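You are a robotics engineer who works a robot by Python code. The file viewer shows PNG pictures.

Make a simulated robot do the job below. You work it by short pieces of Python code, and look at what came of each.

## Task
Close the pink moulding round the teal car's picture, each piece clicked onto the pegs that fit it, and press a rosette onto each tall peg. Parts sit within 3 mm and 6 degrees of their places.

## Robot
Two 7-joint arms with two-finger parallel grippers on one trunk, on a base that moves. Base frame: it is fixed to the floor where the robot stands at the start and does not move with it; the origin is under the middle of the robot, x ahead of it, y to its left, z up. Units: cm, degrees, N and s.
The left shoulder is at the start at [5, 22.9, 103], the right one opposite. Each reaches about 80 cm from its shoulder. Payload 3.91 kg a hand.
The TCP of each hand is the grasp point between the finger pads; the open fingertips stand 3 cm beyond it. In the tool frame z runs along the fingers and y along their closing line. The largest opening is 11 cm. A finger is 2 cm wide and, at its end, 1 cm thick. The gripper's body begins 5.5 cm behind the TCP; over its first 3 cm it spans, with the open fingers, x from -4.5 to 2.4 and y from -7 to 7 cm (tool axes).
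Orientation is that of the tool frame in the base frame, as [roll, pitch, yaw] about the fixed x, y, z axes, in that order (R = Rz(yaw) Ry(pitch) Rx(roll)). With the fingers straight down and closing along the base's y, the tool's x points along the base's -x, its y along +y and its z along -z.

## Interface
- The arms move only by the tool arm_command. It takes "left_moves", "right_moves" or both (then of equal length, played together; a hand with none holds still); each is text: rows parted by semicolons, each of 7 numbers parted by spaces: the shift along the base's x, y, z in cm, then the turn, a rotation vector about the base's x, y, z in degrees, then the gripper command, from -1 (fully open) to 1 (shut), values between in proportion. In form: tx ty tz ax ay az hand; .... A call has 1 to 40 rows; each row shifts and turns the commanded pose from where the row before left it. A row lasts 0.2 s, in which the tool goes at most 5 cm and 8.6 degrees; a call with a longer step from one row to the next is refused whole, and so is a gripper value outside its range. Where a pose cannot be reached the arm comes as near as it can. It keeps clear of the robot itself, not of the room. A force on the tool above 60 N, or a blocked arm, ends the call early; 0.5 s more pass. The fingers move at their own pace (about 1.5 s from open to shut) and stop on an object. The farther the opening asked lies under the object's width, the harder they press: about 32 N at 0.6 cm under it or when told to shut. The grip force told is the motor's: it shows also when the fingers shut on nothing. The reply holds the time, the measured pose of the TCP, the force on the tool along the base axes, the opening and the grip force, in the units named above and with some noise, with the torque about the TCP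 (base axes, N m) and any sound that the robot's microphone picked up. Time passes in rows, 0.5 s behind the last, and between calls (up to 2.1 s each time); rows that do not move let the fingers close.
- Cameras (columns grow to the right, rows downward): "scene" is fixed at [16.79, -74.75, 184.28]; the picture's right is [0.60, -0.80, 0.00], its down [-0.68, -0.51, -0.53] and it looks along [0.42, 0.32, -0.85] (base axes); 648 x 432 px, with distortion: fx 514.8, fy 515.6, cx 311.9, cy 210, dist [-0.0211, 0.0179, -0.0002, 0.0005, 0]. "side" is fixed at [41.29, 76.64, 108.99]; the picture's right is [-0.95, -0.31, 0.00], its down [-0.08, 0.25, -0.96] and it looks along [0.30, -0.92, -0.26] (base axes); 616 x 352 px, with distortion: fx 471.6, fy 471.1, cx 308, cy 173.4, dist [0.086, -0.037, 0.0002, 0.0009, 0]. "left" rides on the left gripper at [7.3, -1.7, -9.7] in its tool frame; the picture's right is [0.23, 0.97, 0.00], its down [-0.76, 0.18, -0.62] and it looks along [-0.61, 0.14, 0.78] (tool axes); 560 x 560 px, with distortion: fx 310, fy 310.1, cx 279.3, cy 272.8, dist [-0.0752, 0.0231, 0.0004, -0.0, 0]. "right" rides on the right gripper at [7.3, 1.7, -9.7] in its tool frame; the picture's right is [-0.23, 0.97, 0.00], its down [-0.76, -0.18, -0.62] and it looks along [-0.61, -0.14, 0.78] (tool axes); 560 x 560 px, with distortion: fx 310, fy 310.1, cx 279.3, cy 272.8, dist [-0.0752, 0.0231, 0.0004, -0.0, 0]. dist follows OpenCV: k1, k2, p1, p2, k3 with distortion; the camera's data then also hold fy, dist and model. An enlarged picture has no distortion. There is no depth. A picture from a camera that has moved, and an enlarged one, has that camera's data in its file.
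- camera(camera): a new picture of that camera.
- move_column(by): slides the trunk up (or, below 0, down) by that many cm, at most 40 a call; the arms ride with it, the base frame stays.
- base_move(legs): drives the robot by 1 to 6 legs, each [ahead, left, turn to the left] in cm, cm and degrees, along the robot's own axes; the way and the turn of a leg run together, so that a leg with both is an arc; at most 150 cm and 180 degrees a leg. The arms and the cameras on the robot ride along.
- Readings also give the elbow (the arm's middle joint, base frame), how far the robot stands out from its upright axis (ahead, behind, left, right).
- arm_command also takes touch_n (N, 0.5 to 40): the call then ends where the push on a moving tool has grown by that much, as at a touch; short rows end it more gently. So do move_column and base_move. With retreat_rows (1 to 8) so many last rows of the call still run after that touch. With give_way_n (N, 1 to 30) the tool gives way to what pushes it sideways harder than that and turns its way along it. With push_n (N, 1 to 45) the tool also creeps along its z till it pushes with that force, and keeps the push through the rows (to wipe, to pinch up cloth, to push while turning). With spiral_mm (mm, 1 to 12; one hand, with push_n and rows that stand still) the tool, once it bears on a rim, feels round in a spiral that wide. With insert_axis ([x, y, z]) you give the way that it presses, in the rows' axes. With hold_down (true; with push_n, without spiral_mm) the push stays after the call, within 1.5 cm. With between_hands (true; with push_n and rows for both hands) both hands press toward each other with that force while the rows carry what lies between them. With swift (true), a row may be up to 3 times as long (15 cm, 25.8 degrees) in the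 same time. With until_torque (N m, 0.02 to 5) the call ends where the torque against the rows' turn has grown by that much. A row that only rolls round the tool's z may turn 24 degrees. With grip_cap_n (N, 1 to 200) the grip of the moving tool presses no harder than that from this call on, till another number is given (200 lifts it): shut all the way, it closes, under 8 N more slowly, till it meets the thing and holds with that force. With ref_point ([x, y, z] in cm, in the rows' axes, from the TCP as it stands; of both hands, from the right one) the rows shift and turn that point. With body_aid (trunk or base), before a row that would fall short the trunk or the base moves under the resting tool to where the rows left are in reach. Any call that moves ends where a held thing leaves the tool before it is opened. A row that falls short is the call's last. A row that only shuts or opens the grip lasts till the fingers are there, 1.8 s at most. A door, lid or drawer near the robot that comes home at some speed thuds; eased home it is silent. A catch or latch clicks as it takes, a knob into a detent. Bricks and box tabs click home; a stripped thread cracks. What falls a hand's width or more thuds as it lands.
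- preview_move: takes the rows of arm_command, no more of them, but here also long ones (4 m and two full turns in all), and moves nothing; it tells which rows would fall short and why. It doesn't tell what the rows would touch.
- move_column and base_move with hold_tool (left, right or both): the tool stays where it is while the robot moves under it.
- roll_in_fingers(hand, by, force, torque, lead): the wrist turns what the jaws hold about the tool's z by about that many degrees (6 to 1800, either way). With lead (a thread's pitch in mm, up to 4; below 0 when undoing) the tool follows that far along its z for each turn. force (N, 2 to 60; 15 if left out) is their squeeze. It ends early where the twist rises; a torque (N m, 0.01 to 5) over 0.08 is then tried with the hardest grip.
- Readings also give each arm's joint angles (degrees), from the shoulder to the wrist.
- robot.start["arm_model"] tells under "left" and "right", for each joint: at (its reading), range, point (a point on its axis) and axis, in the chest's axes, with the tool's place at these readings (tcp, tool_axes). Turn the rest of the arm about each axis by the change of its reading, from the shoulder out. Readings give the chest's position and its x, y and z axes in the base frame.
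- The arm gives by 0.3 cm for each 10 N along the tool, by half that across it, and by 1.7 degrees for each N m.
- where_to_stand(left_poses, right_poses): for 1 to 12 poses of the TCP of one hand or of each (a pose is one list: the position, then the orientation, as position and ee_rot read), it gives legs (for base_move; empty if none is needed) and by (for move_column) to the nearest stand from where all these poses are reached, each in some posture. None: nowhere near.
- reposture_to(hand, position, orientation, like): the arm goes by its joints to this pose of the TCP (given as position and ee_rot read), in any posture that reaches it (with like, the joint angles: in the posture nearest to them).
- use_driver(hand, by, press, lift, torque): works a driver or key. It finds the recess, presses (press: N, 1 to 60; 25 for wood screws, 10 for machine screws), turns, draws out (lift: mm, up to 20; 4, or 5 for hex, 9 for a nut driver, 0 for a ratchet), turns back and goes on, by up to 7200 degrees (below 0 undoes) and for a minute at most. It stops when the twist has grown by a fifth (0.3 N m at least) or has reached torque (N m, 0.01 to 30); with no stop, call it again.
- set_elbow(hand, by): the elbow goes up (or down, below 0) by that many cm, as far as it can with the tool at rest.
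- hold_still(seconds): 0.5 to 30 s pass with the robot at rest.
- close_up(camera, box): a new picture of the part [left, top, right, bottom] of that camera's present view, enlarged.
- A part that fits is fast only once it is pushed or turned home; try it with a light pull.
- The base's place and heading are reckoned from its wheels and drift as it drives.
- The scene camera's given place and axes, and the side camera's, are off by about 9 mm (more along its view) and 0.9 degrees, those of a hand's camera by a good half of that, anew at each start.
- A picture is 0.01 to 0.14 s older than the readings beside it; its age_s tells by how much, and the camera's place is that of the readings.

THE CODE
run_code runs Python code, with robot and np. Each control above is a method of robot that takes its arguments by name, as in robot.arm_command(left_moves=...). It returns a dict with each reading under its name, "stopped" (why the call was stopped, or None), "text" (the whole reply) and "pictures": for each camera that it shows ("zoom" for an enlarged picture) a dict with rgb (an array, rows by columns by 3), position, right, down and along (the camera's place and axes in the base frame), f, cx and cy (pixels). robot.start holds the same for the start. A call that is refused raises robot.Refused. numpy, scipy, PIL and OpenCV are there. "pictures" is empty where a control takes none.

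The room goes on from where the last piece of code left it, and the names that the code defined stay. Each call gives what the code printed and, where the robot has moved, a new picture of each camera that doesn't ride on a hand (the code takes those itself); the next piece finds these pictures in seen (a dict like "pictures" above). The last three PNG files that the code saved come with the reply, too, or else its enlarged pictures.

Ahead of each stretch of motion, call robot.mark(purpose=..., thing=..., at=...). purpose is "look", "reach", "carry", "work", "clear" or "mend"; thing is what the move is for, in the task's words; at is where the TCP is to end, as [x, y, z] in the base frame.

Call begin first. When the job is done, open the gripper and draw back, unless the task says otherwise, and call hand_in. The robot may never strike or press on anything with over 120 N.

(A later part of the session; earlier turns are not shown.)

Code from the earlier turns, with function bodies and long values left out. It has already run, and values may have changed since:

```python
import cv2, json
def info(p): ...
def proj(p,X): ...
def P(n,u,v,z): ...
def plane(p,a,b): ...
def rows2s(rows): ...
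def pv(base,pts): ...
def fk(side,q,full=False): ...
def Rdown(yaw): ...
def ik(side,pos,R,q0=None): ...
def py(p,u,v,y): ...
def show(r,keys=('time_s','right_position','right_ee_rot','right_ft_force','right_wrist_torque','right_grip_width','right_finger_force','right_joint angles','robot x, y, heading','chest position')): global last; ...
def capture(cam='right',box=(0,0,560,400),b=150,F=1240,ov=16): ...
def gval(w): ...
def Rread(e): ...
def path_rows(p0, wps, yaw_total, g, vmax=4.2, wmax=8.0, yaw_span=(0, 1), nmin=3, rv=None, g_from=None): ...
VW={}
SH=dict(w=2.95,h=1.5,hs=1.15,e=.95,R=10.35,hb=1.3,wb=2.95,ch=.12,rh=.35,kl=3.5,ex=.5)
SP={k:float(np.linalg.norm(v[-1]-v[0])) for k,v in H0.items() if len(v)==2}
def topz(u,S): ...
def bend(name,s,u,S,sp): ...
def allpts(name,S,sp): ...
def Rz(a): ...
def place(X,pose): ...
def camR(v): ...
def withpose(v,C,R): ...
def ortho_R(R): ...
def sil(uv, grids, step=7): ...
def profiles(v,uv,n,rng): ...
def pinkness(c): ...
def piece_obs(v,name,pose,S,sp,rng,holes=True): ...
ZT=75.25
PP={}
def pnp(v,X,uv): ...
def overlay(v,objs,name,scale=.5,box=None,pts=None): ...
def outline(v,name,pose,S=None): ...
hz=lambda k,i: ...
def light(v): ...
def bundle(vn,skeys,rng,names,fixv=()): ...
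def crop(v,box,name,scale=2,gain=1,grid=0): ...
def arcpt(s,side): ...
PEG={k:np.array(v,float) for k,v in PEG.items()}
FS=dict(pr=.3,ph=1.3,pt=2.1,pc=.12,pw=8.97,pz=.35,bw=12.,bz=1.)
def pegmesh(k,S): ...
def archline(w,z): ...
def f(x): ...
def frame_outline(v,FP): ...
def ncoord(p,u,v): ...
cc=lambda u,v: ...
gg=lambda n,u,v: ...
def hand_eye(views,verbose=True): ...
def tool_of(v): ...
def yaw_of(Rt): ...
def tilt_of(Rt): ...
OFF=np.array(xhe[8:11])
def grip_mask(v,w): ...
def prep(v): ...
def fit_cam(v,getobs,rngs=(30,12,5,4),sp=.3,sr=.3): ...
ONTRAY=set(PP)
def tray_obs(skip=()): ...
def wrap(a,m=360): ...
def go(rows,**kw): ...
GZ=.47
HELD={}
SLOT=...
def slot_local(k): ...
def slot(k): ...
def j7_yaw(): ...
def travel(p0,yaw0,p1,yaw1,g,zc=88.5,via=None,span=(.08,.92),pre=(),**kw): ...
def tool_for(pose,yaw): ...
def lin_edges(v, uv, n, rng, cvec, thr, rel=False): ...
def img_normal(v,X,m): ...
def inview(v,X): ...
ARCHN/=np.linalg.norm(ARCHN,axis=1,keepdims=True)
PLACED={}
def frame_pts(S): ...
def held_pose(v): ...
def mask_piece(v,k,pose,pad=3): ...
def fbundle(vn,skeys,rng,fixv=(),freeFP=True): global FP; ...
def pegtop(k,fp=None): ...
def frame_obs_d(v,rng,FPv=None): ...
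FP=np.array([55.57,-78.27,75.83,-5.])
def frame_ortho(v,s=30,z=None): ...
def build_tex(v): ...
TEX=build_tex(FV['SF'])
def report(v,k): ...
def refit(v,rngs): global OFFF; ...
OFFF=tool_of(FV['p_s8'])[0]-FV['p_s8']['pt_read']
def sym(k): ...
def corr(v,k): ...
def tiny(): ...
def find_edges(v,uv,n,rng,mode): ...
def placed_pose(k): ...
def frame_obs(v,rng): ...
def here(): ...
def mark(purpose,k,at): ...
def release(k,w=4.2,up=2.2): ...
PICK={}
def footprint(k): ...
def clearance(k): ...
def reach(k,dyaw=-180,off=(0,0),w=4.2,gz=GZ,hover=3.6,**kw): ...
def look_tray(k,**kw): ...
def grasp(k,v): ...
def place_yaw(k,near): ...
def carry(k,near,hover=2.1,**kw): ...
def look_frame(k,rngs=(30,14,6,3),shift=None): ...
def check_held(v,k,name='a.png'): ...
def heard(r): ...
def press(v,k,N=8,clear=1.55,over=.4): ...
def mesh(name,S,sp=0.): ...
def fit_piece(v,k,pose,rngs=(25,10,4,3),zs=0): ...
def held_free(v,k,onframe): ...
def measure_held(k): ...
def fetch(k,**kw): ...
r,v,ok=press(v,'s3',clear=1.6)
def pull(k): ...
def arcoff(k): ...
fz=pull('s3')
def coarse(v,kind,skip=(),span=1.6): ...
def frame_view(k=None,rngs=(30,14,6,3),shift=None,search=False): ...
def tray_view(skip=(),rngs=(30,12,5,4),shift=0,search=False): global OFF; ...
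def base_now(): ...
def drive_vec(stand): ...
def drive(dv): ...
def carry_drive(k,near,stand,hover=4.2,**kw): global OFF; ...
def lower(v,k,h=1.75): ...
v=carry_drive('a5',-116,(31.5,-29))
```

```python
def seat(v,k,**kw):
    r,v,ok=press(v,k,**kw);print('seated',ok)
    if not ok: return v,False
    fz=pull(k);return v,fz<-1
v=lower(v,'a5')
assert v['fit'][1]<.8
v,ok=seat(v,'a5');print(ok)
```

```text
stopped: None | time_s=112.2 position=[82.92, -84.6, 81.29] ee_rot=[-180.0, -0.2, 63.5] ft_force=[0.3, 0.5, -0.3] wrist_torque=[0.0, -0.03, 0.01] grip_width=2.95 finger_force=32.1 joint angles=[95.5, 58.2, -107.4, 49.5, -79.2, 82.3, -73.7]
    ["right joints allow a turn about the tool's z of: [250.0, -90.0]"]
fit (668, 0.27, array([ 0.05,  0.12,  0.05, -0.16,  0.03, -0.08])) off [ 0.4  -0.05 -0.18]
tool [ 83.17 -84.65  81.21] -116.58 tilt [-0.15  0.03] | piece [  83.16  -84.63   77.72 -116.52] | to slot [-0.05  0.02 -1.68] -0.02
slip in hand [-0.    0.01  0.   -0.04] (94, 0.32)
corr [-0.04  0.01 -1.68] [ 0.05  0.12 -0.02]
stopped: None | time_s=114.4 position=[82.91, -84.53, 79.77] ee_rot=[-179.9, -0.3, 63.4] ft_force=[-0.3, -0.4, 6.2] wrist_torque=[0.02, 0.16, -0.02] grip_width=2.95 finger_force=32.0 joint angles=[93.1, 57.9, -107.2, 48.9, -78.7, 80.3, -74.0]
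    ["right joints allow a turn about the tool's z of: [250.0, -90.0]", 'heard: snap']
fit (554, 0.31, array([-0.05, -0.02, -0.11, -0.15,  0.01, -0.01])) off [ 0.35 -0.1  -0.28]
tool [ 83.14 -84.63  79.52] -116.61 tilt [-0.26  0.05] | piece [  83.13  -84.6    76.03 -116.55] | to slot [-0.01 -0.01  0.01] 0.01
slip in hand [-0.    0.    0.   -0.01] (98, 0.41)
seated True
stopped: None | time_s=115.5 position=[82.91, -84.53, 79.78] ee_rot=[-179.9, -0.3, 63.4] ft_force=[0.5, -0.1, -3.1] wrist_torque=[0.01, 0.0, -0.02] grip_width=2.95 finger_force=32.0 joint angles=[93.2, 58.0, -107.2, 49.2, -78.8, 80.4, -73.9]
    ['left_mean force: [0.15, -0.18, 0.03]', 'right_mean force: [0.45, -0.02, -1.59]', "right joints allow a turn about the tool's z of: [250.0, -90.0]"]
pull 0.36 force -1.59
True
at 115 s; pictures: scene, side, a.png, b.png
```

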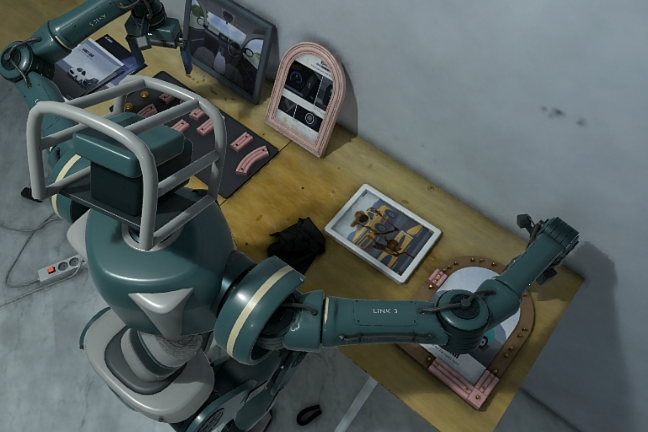

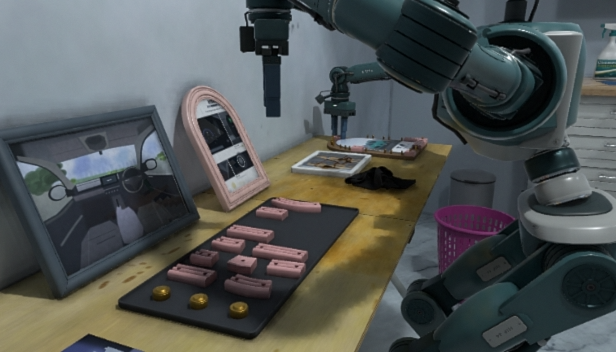

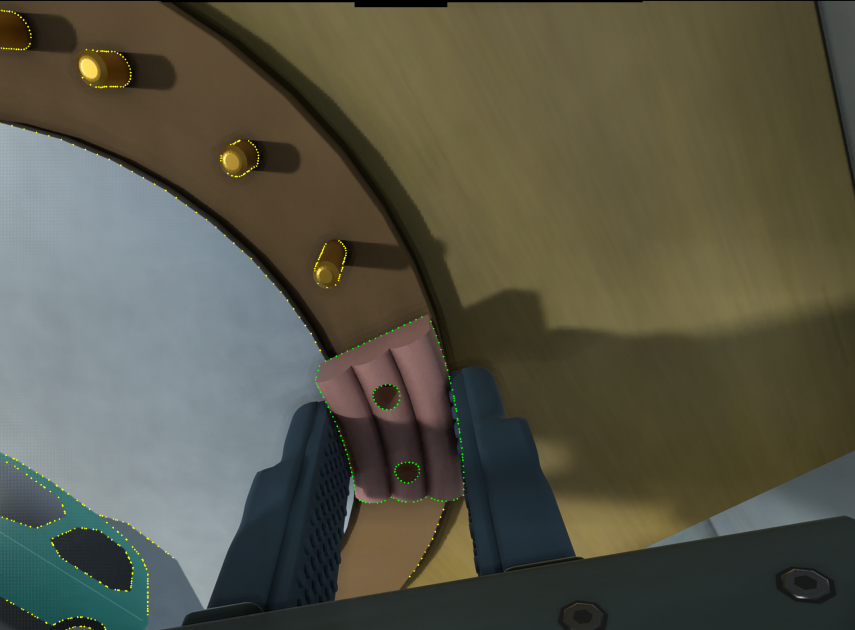

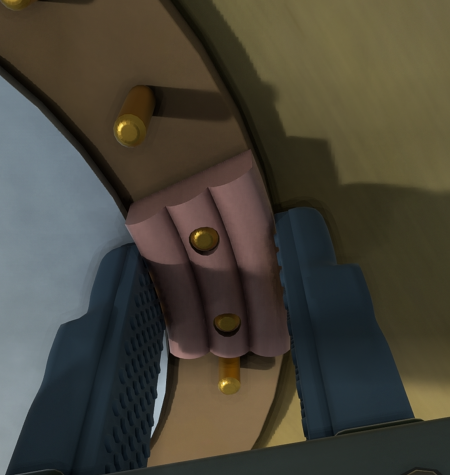

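```python
release('a5')
v=reach('a3',dyaw=0,off=arcoff('a3'),w=4.0)
```

```text
stopped: None | time_s=116.7 position=[82.74, -84.58, 82.06] ee_rot=[-179.9, -0.3, 63.5] ft_force=[0.5, 0.5, -0.2] wrist_torque=[0.02, 0.01, 0.01] grip_width=4.22 finger_force=0.0 joint angles=[95.9, 58.4, -106.7, 49.8, -79.7, 83.2, -73.5]
    ["right joints allow a turn about the tool's z of: [240.0, -90.0]"]
finger clearance {}
stopped: None | time_s=121.6 position=[73.52, -12.14, 82.4] ee_rot=[-179.5, 0.0, 176.7] ft_force=[0.3, -0.3, -0.3] wrist_torque=[0.04, -0.05, 0.02] grip_width=3.98 finger_force=0.1 joint angles=[93.6, -18.3, -98.4, 60.0, -82.3, 84.0, -99.6]
    ["right joints allow a turn about the tool's z of: [270.0, -70.0]"]
fit (390, 0.28, array([ 0.12,  0.21,  0.02,  0.17, -0.09,  0.13])) off [ 0.2   0.04 -0.22]
piece moved by [-0.   -0.    0.    0.01] (251, 0.23)
at 122 s; pictures: scene, side, a.png
```

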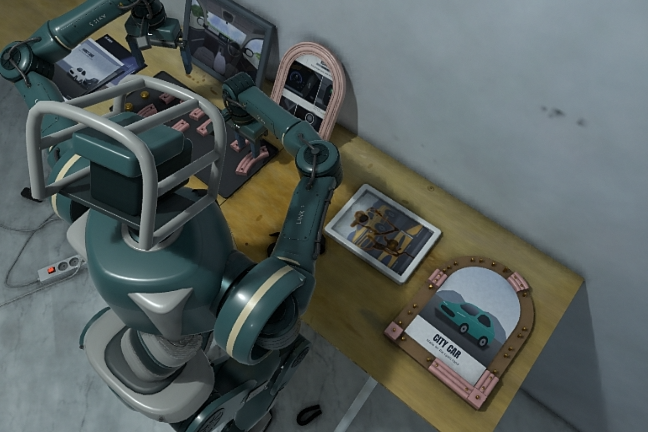

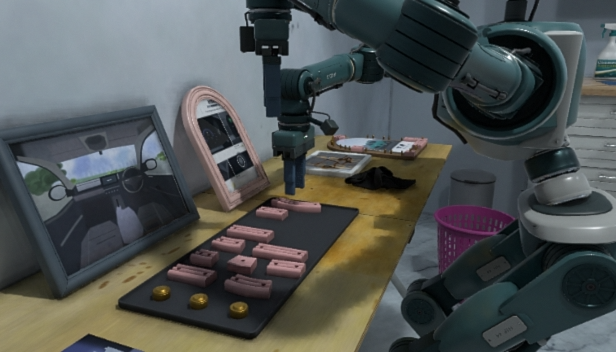

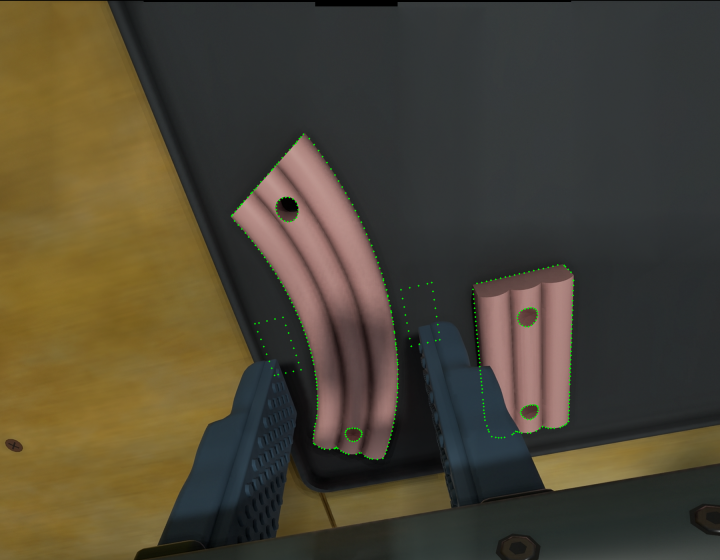

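```python
grasp('a3',v);v=measure_held('a3');assert 2.75<last['right_grip_width']<3.15 and 3.36<HELD['t'][2]<3.6
v=carry('a3',-155)
```

```text
to go [-0.11 -0.22 -3.55] turn 0.09 tilt [0.35 0.03]
stopped: None | time_s=123.2 position=[73.32, -12.47, 78.89] ee_rot=[-179.9, -0.3, 176.8] ft_force=[-0.4, 0.6, -0.2] wrist_torque=[0.0, 0.0, -0.02] grip_width=2.97 finger_force=32.0 joint angles=[89.9, -17.9, -101.0, 60.4, -84.3, 80.6, -99.4]
    ['left_mean force: [0.22, 0.06, 0.06]', 'right_mean force: [-0.02, -0.04, -0.21]', "right joints allow a turn about the tool's z of: [270.0, -70.0]"]
fit (103, 0.15, array([ 0.04, -0.03, -0.03,  0.01, -0.19, -0.01])) off [ 0.27  0.01 -0.22]
tool [ 73.54 -12.37  78.69] -3.19 [-0.02 -0.22] piece [ 73.5  -13.15  75.25  -3.06] (144, 0.34) free [ 73.5  -13.15  75.26  -3.06] (144, 0.25)
in hand [-0.02 -0.78  3.43] rel yaw 0.13
yaw -156.7 to [ 77.6  -89.42  79.76]
stopped: None | time_s=128.8 position=[77.64, -89.42, 81.71] ee_rot=[-179.9, -0.1, 23.5] ft_force=[0.0, -0.9, -0.6] wrist_torque=[0.02, -0.01, -0.01] grip_width=2.97 finger_force=32.0 joint angles=[98.4, 68.1, -109.4, 55.4, -80.7, 82.3, -37.9]
    ["right joints allow a turn about the tool's z of: [210.0, -130.0]"]
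fit (577, 0.31, array([ 0.01,  0.08,  0.03, -0.12, -0.03, -0.01])) off [ 0.37 -0.04 -0.26]
tool [ 77.91 -89.38  81.57] -156.43 tilt [-0.05  0.09] | piece [  77.58  -88.67   78.14 -156.3 ] | to slot [ 0.04 -0.14 -2.1 ] -0.24
slip in hand [ 0.    0.    0.   -0.09] (124, 0.3)
at 129 s; pictures: scene, side, g.png, a.png
```

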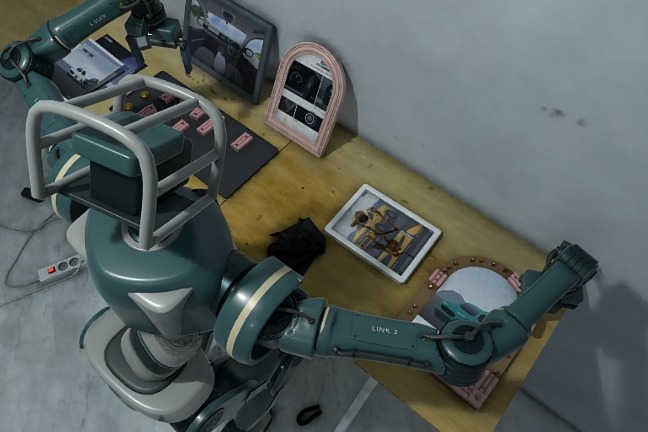

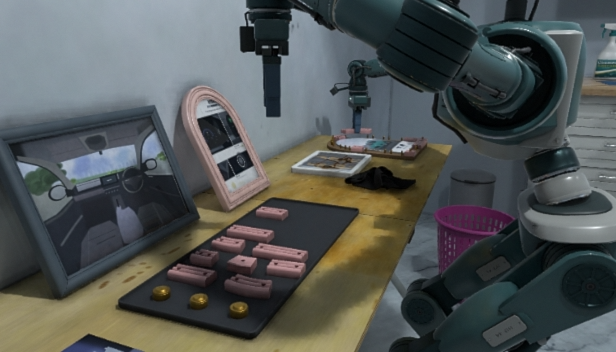

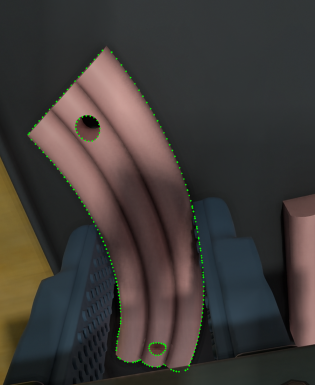

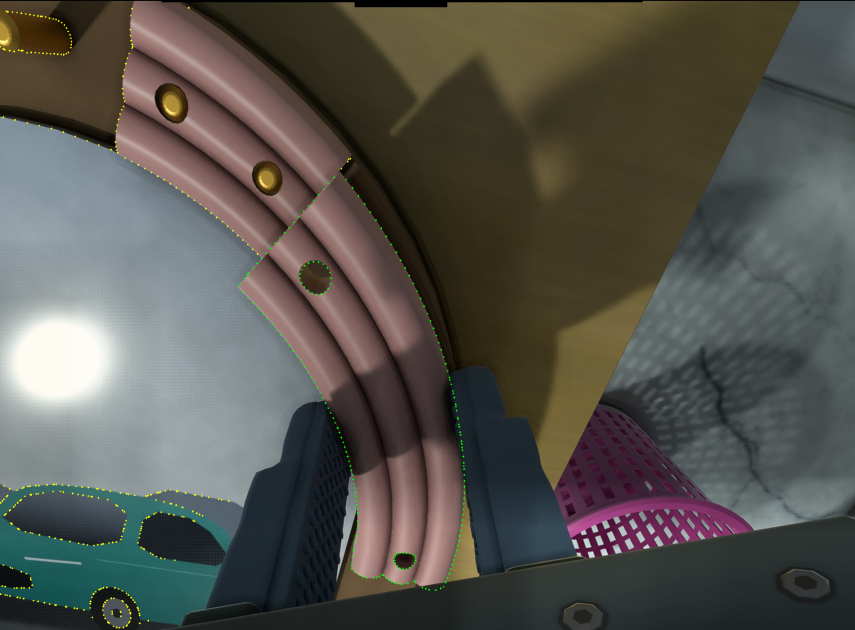

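```python
v=lower(v,'a3',1.65)
assert v['fit'][1]<.8
v,ok=seat(v,'a3',clear=1.5);print(ok)
```

```text
stopped: None | time_s=130.0 position=[77.68, -89.43, 81.44] ee_rot=[-179.8, -0.4, 23.4] ft_force=[-0.3, -0.6, 0.1] wrist_torque=[-0.02, -0.02, -0.02] grip_width=2.99 finger_force=31.8 joint angles=[97.7, 67.9, -109.2, 54.8, -80.2, 81.8, -38.1]
    ["right joints allow a turn about the tool's z of: [210.0, -130.0]"]
fit (540, 0.34, array([ 0.04,  0.07, -0.  , -0.03, -0.02, -0.11])) off [ 0.41  0.04 -0.26]
tool [ 77.99 -89.46  81.2 ] -156.67 tilt [-0.28  0.3 ] | piece [  77.68  -88.73   77.77 -156.54] | to slot [-0.06 -0.07 -1.73] -0.0
slip in hand [ 0.01  0.01  0.   -0.  ] (125, 0.35)
corr [-0.06 -0.06 -1.73] [-0.14  0.07 -0.  ]
stopped: stopped in row 10 (right hand): the force on the tool changed by as much as was asked; the commanded pose now lies on the row's line, as far along as the tool got | time_s=132.9 position=[77.67, -89.61, 79.52] ee_rot=[-179.9, -0.4, 23.4] ft_force=[0.3, 0.4, 3.0] wrist_torque=[-0.12, 0.01, -0.04] grip_width=2.95 finger_force=31.8 joint angles=[95.2, 67.6, -109.1, 54.3, -79.7, 79.4, -38.4]
    ["right joints allow a turn about the tool's z of: [210.0, -130.0]", 'heard: snap', "stopped in row 10 (right hand): the force on the tool changed by as much as was asked; the commanded pose now lies on the row's line, as far along as the tool got"]
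fit (401, 0.25, array([-0.  ,  0.06, -0.04, -0.21,  0.22, -0.04])) off [ 0.36  0.07 -0.26]
tool [ 77.93 -89.49  79.44] -156.61 tilt [0.  0.1] | piece [  77.61  -88.78   76.01 -156.48] | to slot [ 0.01 -0.03  0.03] -0.06
slip in hand [ 0.01  0.    0.   -0.07] (118, 0.33)
seated True
stopped: None | time_s=133.7 position=[77.67, -89.61, 79.52] ee_rot=[-179.9, -0.3, 23.4] ft_force=[0.3, 0.4, -2.4] wrist_torque=[0.0, -0.04, -0.01] grip_width=2.95 finger_force=32.0 joint angles=[95.3, 67.7, -109.1, 54.6, -79.8, 79.4, -38.2]
    ['left_mean force: [-0.34, 0.09, -0.26]', 'right_mean force: [-0.15, 0.09, -1.9]', "right joints allow a turn about the tool's z of: [210.0, -130.0]"]
pull 0.23 force -1.9
True
at 134 s; pictures: scene, side, a.png, b.png
```

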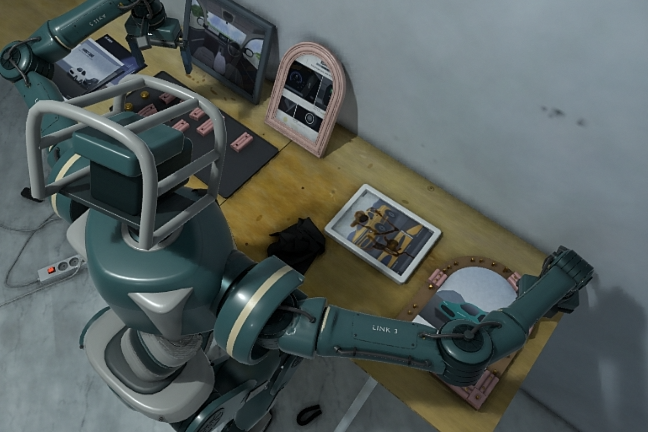

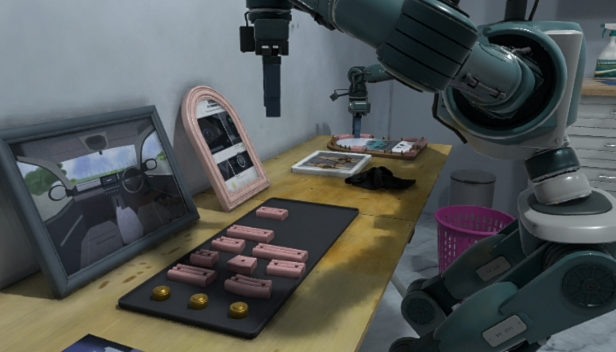

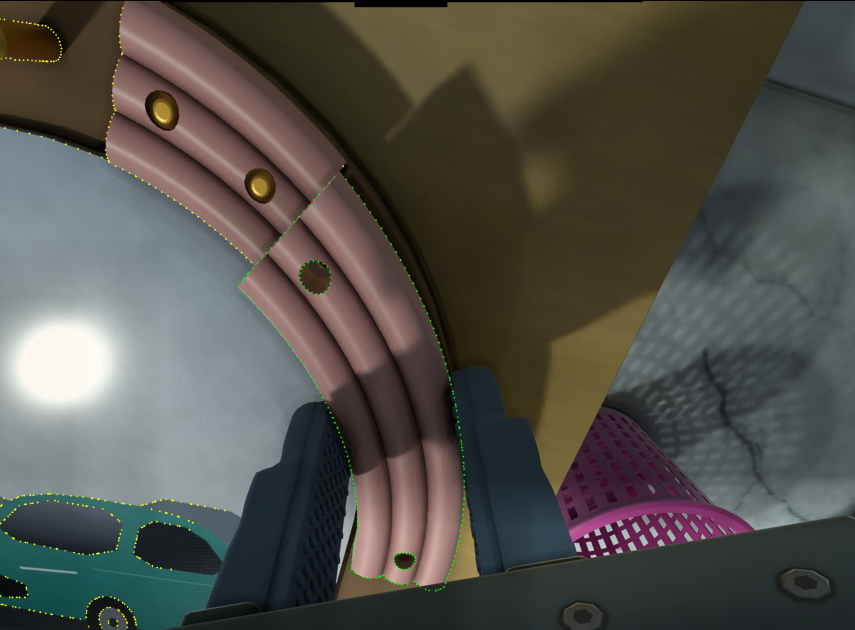

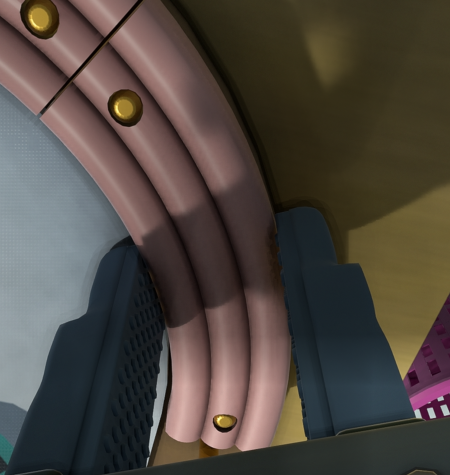

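```python
def look_tray(k,**kw):
    v=tray_view(**kw);VW['h_'+k]=v
    if k[0]!='r':
        pose,q=fit_piece(v,k,PP[k],(12,4,3));print('piece moved by',pose-PP[k],q)
        if q and q[0]>40: PP[k]=np.r_[pose[:2],ZT,pose[3]]
    overlay(v,[outline(v,j,PP[j]) for j in ONTRAY if j[0]!='r']+[footprint(k)+[0,0,.5]],'h.png',.3,(300,0,2100,1400));return v
def reach_drive(k,stand,dyaw=-180,off=(0,0),w=4.2,gz=GZ,hover=4.,**kw):
    global OFFF
    yaw=PP[k][3]+dyaw;PICK[k]=dict(yaw=yaw,off=off,w=w,gz=gz);print('finger clearance',clearance(k))
    tgt=place(np.array([[*off,gz+3]]),PP[k])[0]-OFF;mark('reach',k,tgt);dv=drive_vec(stand)
    travel(here(),j7_yaw(),tgt+[0,0,hover]-dv,yaw,gval(w),**kw);drive(dv)
    o0=OFF.copy();v=look_tray(k,search=True,rngs=(16,10,5,4));OFFF=OFFF+(OFF-o0)*[1,1,0];return v
def take(k,v):
    assert v['fit'][0]>100 and v['fit'][1]<.9
    grasp(k,v);v=measure_held(k);assert 2.75<last['right_grip_width']<3.15 and 3.36<HELD['t'][2]<3.62,'check the grip'
    return v
release('a3')
v=reach_drive('s4',(31.4,-22));take('s4',v)
v=carry('s4',-185,hover=1.95)
```

```text
stopped: None | time_s=134.9 position=[77.66, -89.55, 81.99] ee_rot=[-179.9, -0.3, 23.4] ft_force=[0.6, -1.5, -0.2] wrist_torque=[-0.02, 0.0, -0.01] grip_width=4.16 finger_force=0.1 joint angles=[98.1, 68.2, -108.3, 55.1, -81.2, 82.7, -37.9]
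    ["right joints allow a turn about the tool's z of: [210.0, -130.0]"]
finger clearance {}
stopped: None | time_s=140.0 position=[76.14, -13.77, 82.96] ee_rot=[-180.0, -0.3, -3.2] ft_force=[0.1, -0.7, 0.3] wrist_torque=[-0.01, 0.02, 0.01] grip_width=4.16 finger_force=0.0 joint angles=[96.6, -16.6, -102.6, 58.0, -77.1, 81.2, 75.7]
    ["right joints allow a turn about the tool's z of: [100.0, -240.0]"]
stopped: None | time_s=141.5 position=[76.13, -6.68, 83.03] ee_rot=[-180.0, -0.3, -3.2] ft_force=[-0.9, -0.4, 0.4] grip_width=4.16 robot x, y, heading=[31.14, -21.6, -0.5]
coarse [75.48 -0.06  0.01] median 21.5
fit (721, 0.43, array([ 0.  ,  0.14, -0.01, -0.11,  0.03,  0.19])) off [ 0.2   0.12 -0.24]
piece moved by [ 0.   -0.    0.   -0.02] (190, 0.4)
to go [ 0.27  0.01 -4.05] turn -0.05 tilt [0.18 0.35]
stopped: None | time_s=143.3 position=[76.31, -6.73, 78.89] ee_rot=[-179.7, 0.0, -3.0] ft_force=[-0.4, 0.5, 0.2] wrist_torque=[0.02, 0.03, 0.0] grip_width=2.9 finger_force=32.4 joint angles=[92.3, -17.2, -105.3, 56.4, -79.1, 77.7, 74.8]
    ['left_mean force: [0.01, -0.03, -0.07]', 'right_mean force: [-0.08, 0.11, 0.05]', "right joints allow a turn about the tool's z of: [100.0, -240.0]"]
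fit (317, 0.28, array([ 0.03,  0.03,  0.03, -0.08,  0.03,  0.16])) off [ 0.22  0.11 -0.2 ]
tool [76.5  -6.59 78.77] 177.1 [-0.2   0.04] piece [76.56 -6.59 75.25 -3.  ] (112, 0.47) free [76.55 -6.59 75.24 -3.03] (107, 0.38)
in hand [0.05 0.01 3.53] rel yaw 179.89
yaw -184.9 to [ 69.62 -90.31  79.84]
stopped: None | time_s=148.6 position=[69.79, -90.31, 81.76] ee_rot=[-179.9, 0.0, -5.1] ft_force=[1.0, -0.3, -0.5] wrist_torque=[-0.01, 0.02, 0.02] grip_width=2.9 finger_force=32.0 joint angles=[101.2, 78.1, -111.4, 52.0, -81.6, 83.3, -22.5]
    ["right joints allow a turn about the tool's z of: [190.0, -150.0]"]
fit (533, 0.27, array([ 0.2 , -0.05, -0.  , -0.06,  0.01,  0.06])) off [ 0.49  0.11 -0.27]
tool [ 70.18 -90.26  81.64] 175.09 tilt [-0.03  0.01] | piece [ 70.23 -90.27  78.12  -5.02] | to slot [-0.27  0.12 -2.07] -0.02
slip in hand [0.01 0.   0.   0.01] (112, 0.32)
at 149 s; pictures: scene, side, h.png, g.png, a.png
```

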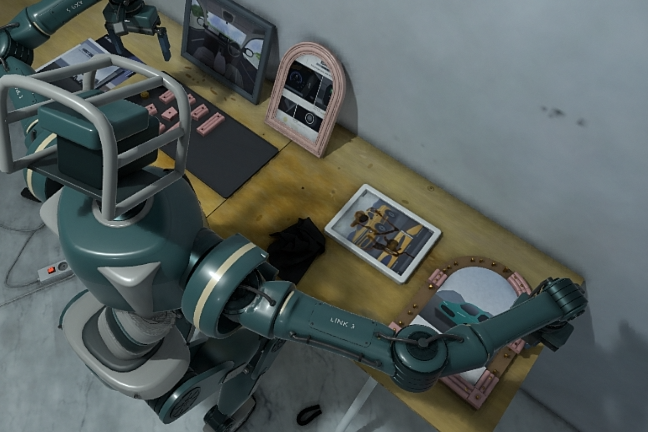

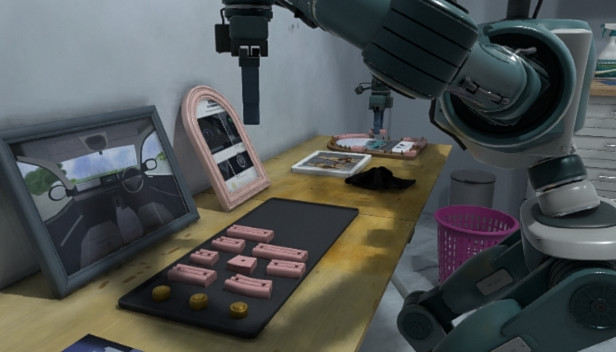

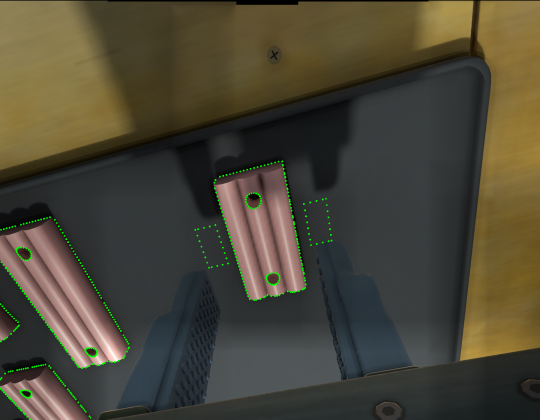

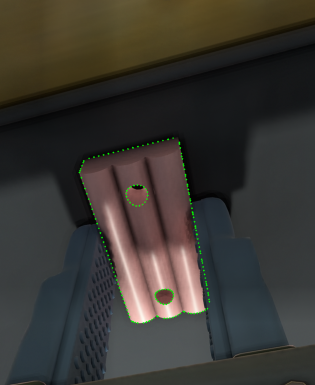

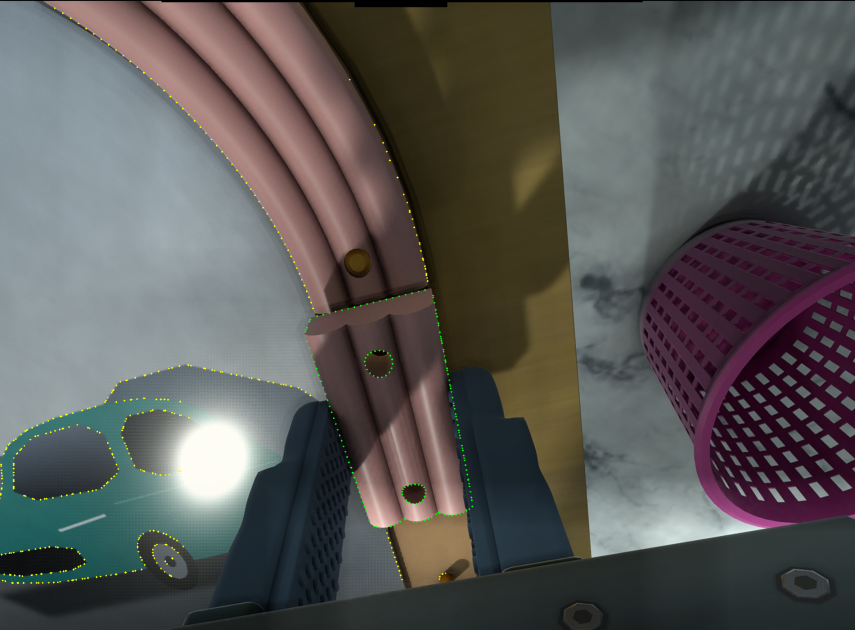

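```python
def finish(v,k,h=1.65,**kw):
    d,rv=corr(v,k)
    if np.linalg.norm(d[:2])>.09 or abs(rv[2])>.4 or d[2]<-h-1: v=lower(v,k,h)
    assert v['fit'][1]<.8 and v['fit'][0]>150
    v,ok=seat(v,k,clear=h-.13,**kw);print('holds',ok);return v,ok
v,ok=finish(v,'s4')
```

```text
stopped: None | time_s=149.6 position=[69.49, -90.24, 81.38] ee_rot=[-179.9, -0.1, -5.1] ft_force=[0.1, -0.7, 0.2] wrist_torque=[0.0, 0.01, 0.0] grip_width=2.9 finger_force=32.4 joint angles=[100.8, 78.8, -111.4, 53.3, -81.6, 82.5, -22.0]
    ["right joints allow a turn about the tool's z of: [190.0, -150.0]"]
fit (530, 0.29, array([ 0.09,  0.06, -0.06, -0.09,  0.07,  0.03])) off [ 0.57  0.15 -0.32]
tool [ 69.93 -90.1   81.14] 175.04 tilt [-0.04  0.05] | piece [ 69.99 -90.11  77.62  -5.07] | to slot [-0.02 -0.04 -1.57] 0.03
slip in hand [0.01 0.   0.   0.07] (124, 0.35)
corr [-0.02 -0.05 -1.57] [0.11 0.01 0.03]
stopped: stopped in row 10 (right hand): the force on the tool changed by as much as was asked; the commanded pose now lies on the row's line, as far along as the tool got | time_s=152.6 position=[69.55, -90.25, 79.85] ee_rot=[-179.9, 0.0, -5.2] ft_force=[0.1, 0.0, 2.3] wrist_torque=[-0.01, 0.07, 0.01] grip_width=2.9 finger_force=31.6 joint angles=[98.0, 78.2, -111.7, 52.5, -80.0, 80.1, -22.4]
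    ["right joints allow a turn about the tool's z of: [190.0, -150.0]", 'heard: snap', "stopped in row 10 (right hand): the force on the tool changed by as much as was asked; the commanded pose now lies on the row's line, as far along as the tool got"]
fit (481, 0.29, array([-0.03, -0.02,  0.02, -0.13,  0.08,  0.07])) off [ 0.52  0.11 -0.3 ]
tool [ 69.92 -90.14  79.57] 175.06 tilt [-0.01 -0.02] | piece [ 69.97 -90.15  76.04  -5.05] | to slot [-0.01  0.    0.  ] 0.02
slip in hand [0.01 0.   0.   0.1 ] (105, 0.31)
seated True
stopped: None | time_s=153.4 position=[69.55, -90.25, 79.85] ee_rot=[-179.9, 0.0, -5.2] ft_force=[0.2, 1.1, -3.0] wrist_torque=[-0.02, 0.03, 0.0] grip_width=2.9 finger_force=31.9 joint angles=[98.1, 78.3, -111.6, 52.7, -80.1, 80.2, -22.4]
    ['left_mean force: [-0.14, 0.04, 0.28]', 'right_mean force: [0.31, -0.08, -1.89]', "right joints allow a turn about the tool's z of: [190.0, -150.0]"]
pull 0.2 force -1.89
holds True
at 153 s; pictures: scene, side, a.png, b.png
```

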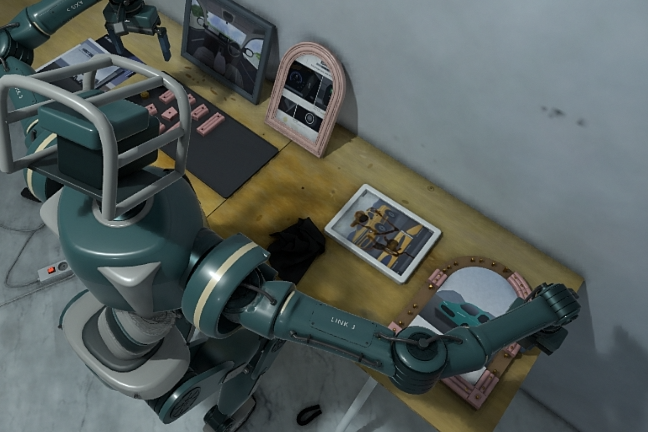

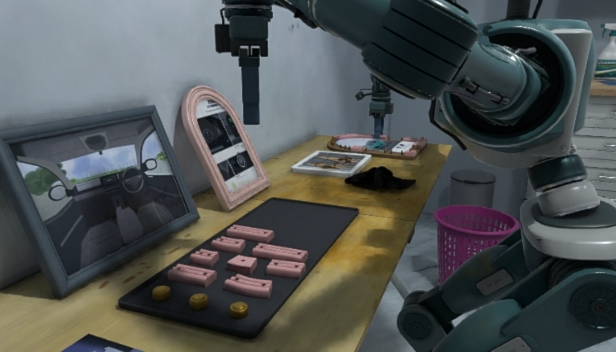

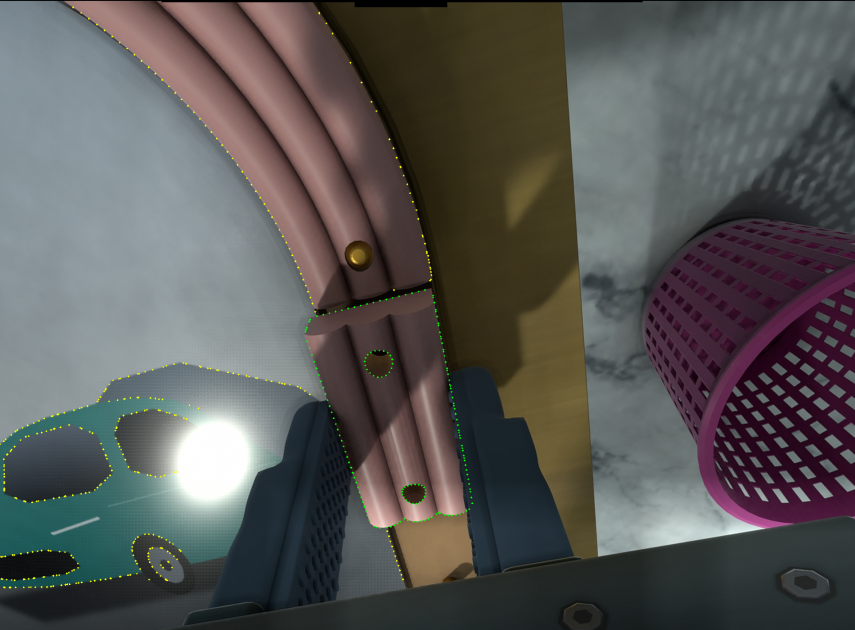

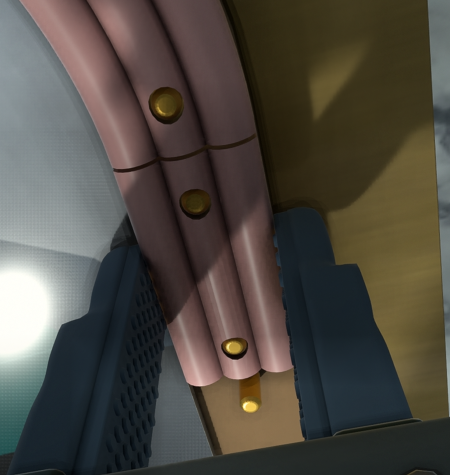

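```python
release('s4')
v=reach_drive('s2',(31.4,-1));take('s2',v)
v=carry('s2',-185,hover=1.95)
```

```text
stopped: None | time_s=154.6 position=[69.48, -90.26, 82.06] ee_rot=[-179.9, -0.1, -5.2] ft_force=[-0.9, 0.5, 0.4] wrist_torque=[0.0, 0.0, 0.02] grip_width=4.17 finger_force=0.0 joint angles=[101.1, 78.9, -110.1, 53.2, -82.5, 83.9, -22.0]
    ["right joints allow a turn about the tool's z of: [190.0, -150.0]"]
finger clearance {'a2': 0.86}
stopped: None | time_s=159.5 position=[75.75, -16.17, 83.01] ee_rot=[-179.5, -0.1, -3.0] ft_force=[-0.5, -0.5, 0.3] wrist_torque=[0.01, 0.0, -0.01] grip_width=4.17 finger_force=0.0 joint angles=[98.1, 2.5, -102.6, 81.4, -80.0, 78.8, 79.5]
    ["right joints allow a turn about the tool's z of: [90.0, -250.0]"]
stopped: None | time_s=161.9 position=[76.09, 4.17, 82.96] ee_rot=[-179.5, -0.1, -3.1] ft_force=[0.1, 1.0, 0.0] grip_width=4.17 robot x, y, heading=[31.5, -1.73, -0.6]
coarse [79.64 -0.13  0.08] median 20.4
fit (758, 0.4, array([ 0.01,  0.13, -0.03, -0.12, -0.02,  0.39])) off [ 0.09  0.26 -0.24]
piece moved by [ 0.   -0.    0.    0.03] (212, 0.36)
to go [ 0.1   0.05 -4.08] turn -0.29 tilt [-0.34  0.13]
stopped: None | time_s=163.6 position=[76.19, 4.37, 78.75] ee_rot=[-179.7, 0.1, -3.4] ft_force=[0.2, 0.3, -0.1] wrist_torque=[0.0, 0.01, -0.03] grip_width=2.88 finger_force=32.1 joint angles=[94.1, 1.6, -105.4, 80.0, -83.0, 75.5, 79.6]
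    ['left_mean force: [-0.11, 0.18, -0.07]', 'right_mean force: [0.21, -0.05, 0.04]', "right joints allow a turn about the tool's z of: [90.0, -250.0]"]
fit (362, 0.49, array([ 0.06,  0.09,  0.11, -0.19,  0.18,  0.36])) off [ 0.11  0.27 -0.11]
tool [76.15  4.61 78.7 ] 177.05 [-0.1  -0.21] piece [76.09  4.63 75.25 -2.64] (96, 0.32) free [76.11  4.62 75.28 -2.67] (91, 0.13)
in hand [-0.04 -0.01  3.44] rel yaw -179.71
yaw -185.3 to [ 66.72 -69.08  79.78]
stopped: None | time_s=168.6 position=[66.74, -69.25, 81.63] ee_rot=[179.9, -0.1, -5.1] ft_force=[0.5, -1.3, -0.2] wrist_torque=[-0.03, -0.01, 0.01] grip_width=2.87 finger_force=31.8 joint angles=[96.2, 85.9, -102.0, 62.8, -87.0, 85.0, -18.8]
    ["right joints allow a turn about the tool's z of: [190.0, -150.0]"]
fit (624, 0.22, array([ 0.32, -0.01,  0.12, -0.04,  0.11,  0.04])) off [ 0.69  0.23 -0.16]
tool [ 67.3  -68.96  81.59] 174.98 tilt [ 0.15 -0.03] | piece [ 67.26 -68.95  78.16  -4.73] | to slot [-0.18  0.14 -2.11] -0.3
slip in hand [ 0.01 -0.    0.   -0.04] (125, 0.3)
at 169 s; pictures: scene, side, h.png, g.png, a.png
```

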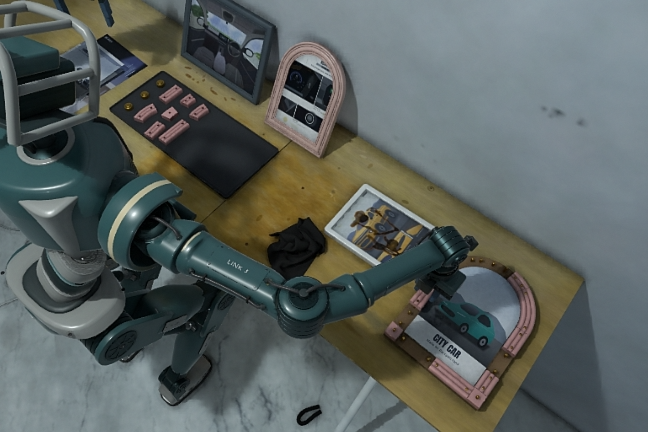

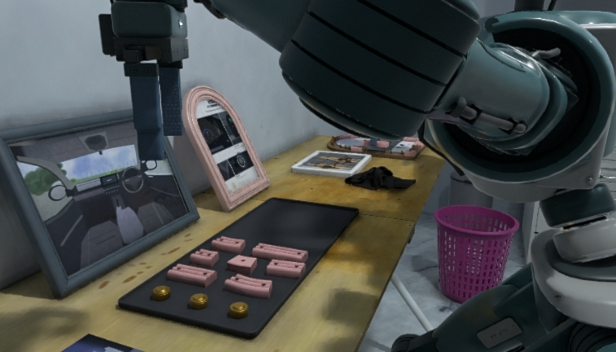

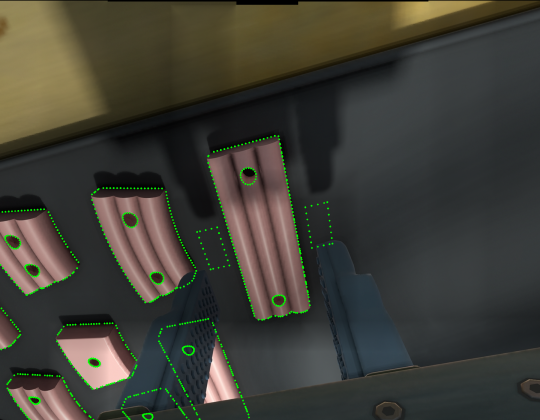

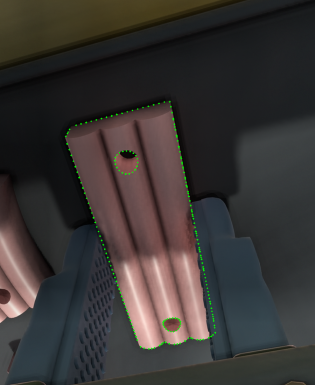

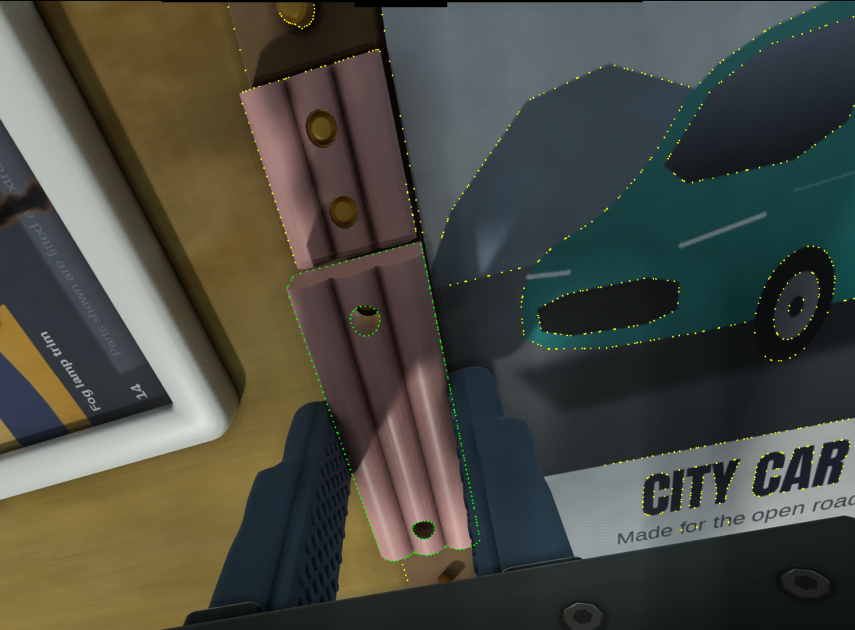

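```python
v,ok=finish(v,'s2');assert ok
release('s2')
v=reach('s6',off=(.9,0),w=4.0);take('s6',v)
v=carry('s6',-95,hover=2.5)
```

```text
stopped: None | time_s=169.5 position=[66.49, -68.95, 81.5] ee_rot=[-179.7, 0.4, -5.7] ft_force=[-1.2, 1.5, 0.3] wrist_torque=[0.02, 0.0, 0.01] grip_width=2.87 finger_force=31.9 joint angles=[95.7, 86.1, -102.2, 63.2, -86.5, 84.8, -18.1]
    ["right joints allow a turn about the tool's z of: [190.0, -150.0]"]
fit (602, 0.24, array([-0.02, -0.03, -0.1 , -0.12, -0.01,  0.15])) off [ 0.66  0.16 -0.27]
tool [ 67.1  -68.73  81.23] 174.47 tilt [-0.22 -0.3 ] | piece [ 67.04 -68.71  77.8   -5.24] | to slot [ 0.03 -0.11 -1.75] 0.21
slip in hand [ 0.01 -0.01  0.   -0.08] (123, 0.41)
corr [ 0.02 -0.1  -1.75] [-0.08 -0.07  0.21]
stopped: stopped in row 10 (right hand): the force on the tool changed by as much as was asked; the commanded pose now lies on the row's line, as far along as the tool got | time_s=172.3 position=[66.59, -69.05, 79.62] ee_rot=[-179.8, 0.3, -5.1] ft_force=[-0.1, 0.4, 3.5] wrist_torque=[-0.07, -0.02, 0.01] grip_width=2.87 finger_force=32.1 joint angles=[93.0, 85.6, -103.1, 62.5, -85.0, 81.5, -19.0]
    ["right joints allow a turn about the tool's z of: [190.0, -150.0]", 'heard: snap', "stopped in row 10 (right hand): the force on the tool changed by as much as was asked; the commanded pose now lies on the row's line, as far along as the tool got"]
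fit (518, 0.28, array([ 0.  ,  0.05,  0.01, -0.14,  0.06,  0.06])) off [ 0.65  0.18 -0.26]
tool [ 67.12 -68.82  79.45] 175.0 tilt [-0.05 -0.26] | piece [ 67.06 -68.8   76.01  -4.72] | to slot [ 0.01 -0.01  0.04] -0.32
slip in hand [ 0.   -0.01  0.   -0.09] (113, 0.28)
seated True
stopped: None | time_s=173.1 position=[66.44, -69.13, 79.75] ee_rot=[-179.7, 0.3, -5.0] ft_force=[0.9, 2.7, -4.0] wrist_torque=[-0.06, -0.07, 0.12] grip_width=2.87 finger_force=31.7 joint angles=[93.1, 85.8, -102.9, 62.6, -85.1, 81.7, -19.2]
    ['left_mean force: [0.28, 0.01, 0.01]', 'right_mean force: [0.12, 2.03, -4.0]', "right joints allow a turn about the tool's z of: [190.0, -150.0]"]
pull 0.25 force -4.0
holds True
stopped: None | time_s=175.2 position=[66.53, -69.28, 82.09] ee_rot=[-179.8, 0.2, -5.0] ft_force=[0.5, -0.3, -0.6] wrist_torque=[0.01, 0.04, 0.0] grip_width=4.15 finger_force=0.1 joint angles=[95.4, 86.2, -100.4, 62.9, -87.3, 85.9, -19.0]
    ["right joints allow a turn about the tool's z of: [190.0, -150.0]"]
finger clearance {'s5': 0.38}
stopped: None | time_s=180.4 position=[68.74, 10.73, 82.33] ee_rot=[-179.6, 0.3, -3.4] ft_force=[0.6, -0.4, -0.5] wrist_torque=[0.0, 0.0, 0.0] grip_width=3.98 finger_force=0.0 joint angles=[93.8, -6.3, -97.3, 85.1, -85.3, 82.3, 93.6]
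    ["right joints allow a turn about the tool's z of: [80.0, -260.0]"]
fit (767, 0.35, array([-0.03, -0.05, -0.15, -0.13,  0.06,  0.35])) off [ 0.05  0.15 -0.25]
piece moved by [-0.   -0.    0.    0.01] (234, 0.23)
to go [ 0.1  -0.18 -3.42] turn 0.06 tilt [-0.28 -0.23]
stopped: None | time_s=182.0 position=[68.71, 10.43, 79.01] ee_rot=[179.9, -0.1, -3.3] ft_force=[-0.2, -0.1, -0.8] wrist_torque=[-0.01, 0.0, 0.01] grip_width=2.87 finger_force=31.8 joint angles=[90.9, -6.6, -100.5, 84.7, -88.3, 79.6, 93.8]
    ['left_mean force: [0.32, -0.27, 0.02]', 'right_mean force: [0.19, 0.0, 0.07]', "right joints allow a turn about the tool's z of: [80.0, -260.0]"]
fit (422, 0.42, array([ 0.07,  0.05, -0.03, -0.04, -0.04,  0.31])) off [ 0.12  0.16 -0.29]
tool [68.78 10.58 78.73] 177.01 [0.12 0.19] piece [67.92 10.62 75.25 -3.18] (93, 0.18) free [67.92 10.62 75.23 -3.22] (96, 0.24)
in hand [-0.88  0.    3.49] rel yaw 179.79
yaw -94.8 to [ 55.18 -73.    79.79]
stopped: None | time_s=187.4 position=[55.19, -73.25, 82.2] ee_rot=[179.8, -0.1, 85.4] ft_force=[-0.2, 0.0, -0.7] wrist_torque=[0.0, -0.02, 0.0] grip_width=2.86 finger_force=31.8 joint angles=[94.7, 102.6, -96.6, 69.6, -90.1, 87.8, -118.9]
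    ["right joints allow a turn about the tool's z of: [290.0, -50.0]"]
fit (636, 0.21, array([ 0.08,  0.02, -0.  ,  0.05, -0.07, -0.12])) off [ 0.73  0.22 -0.26]
tool [ 55.83 -72.99  81.98] -94.71 tilt [-0.16  0.27] | piece [ 55.77 -73.86  78.49  85.08] | to slot [-0.02  0.17 -2.44] -0.12
slip in hand [-0.    0.01  0.    0.12] (132, 0.22)
at 187 s; pictures: scene, side, h.png, g.png, a.png
```

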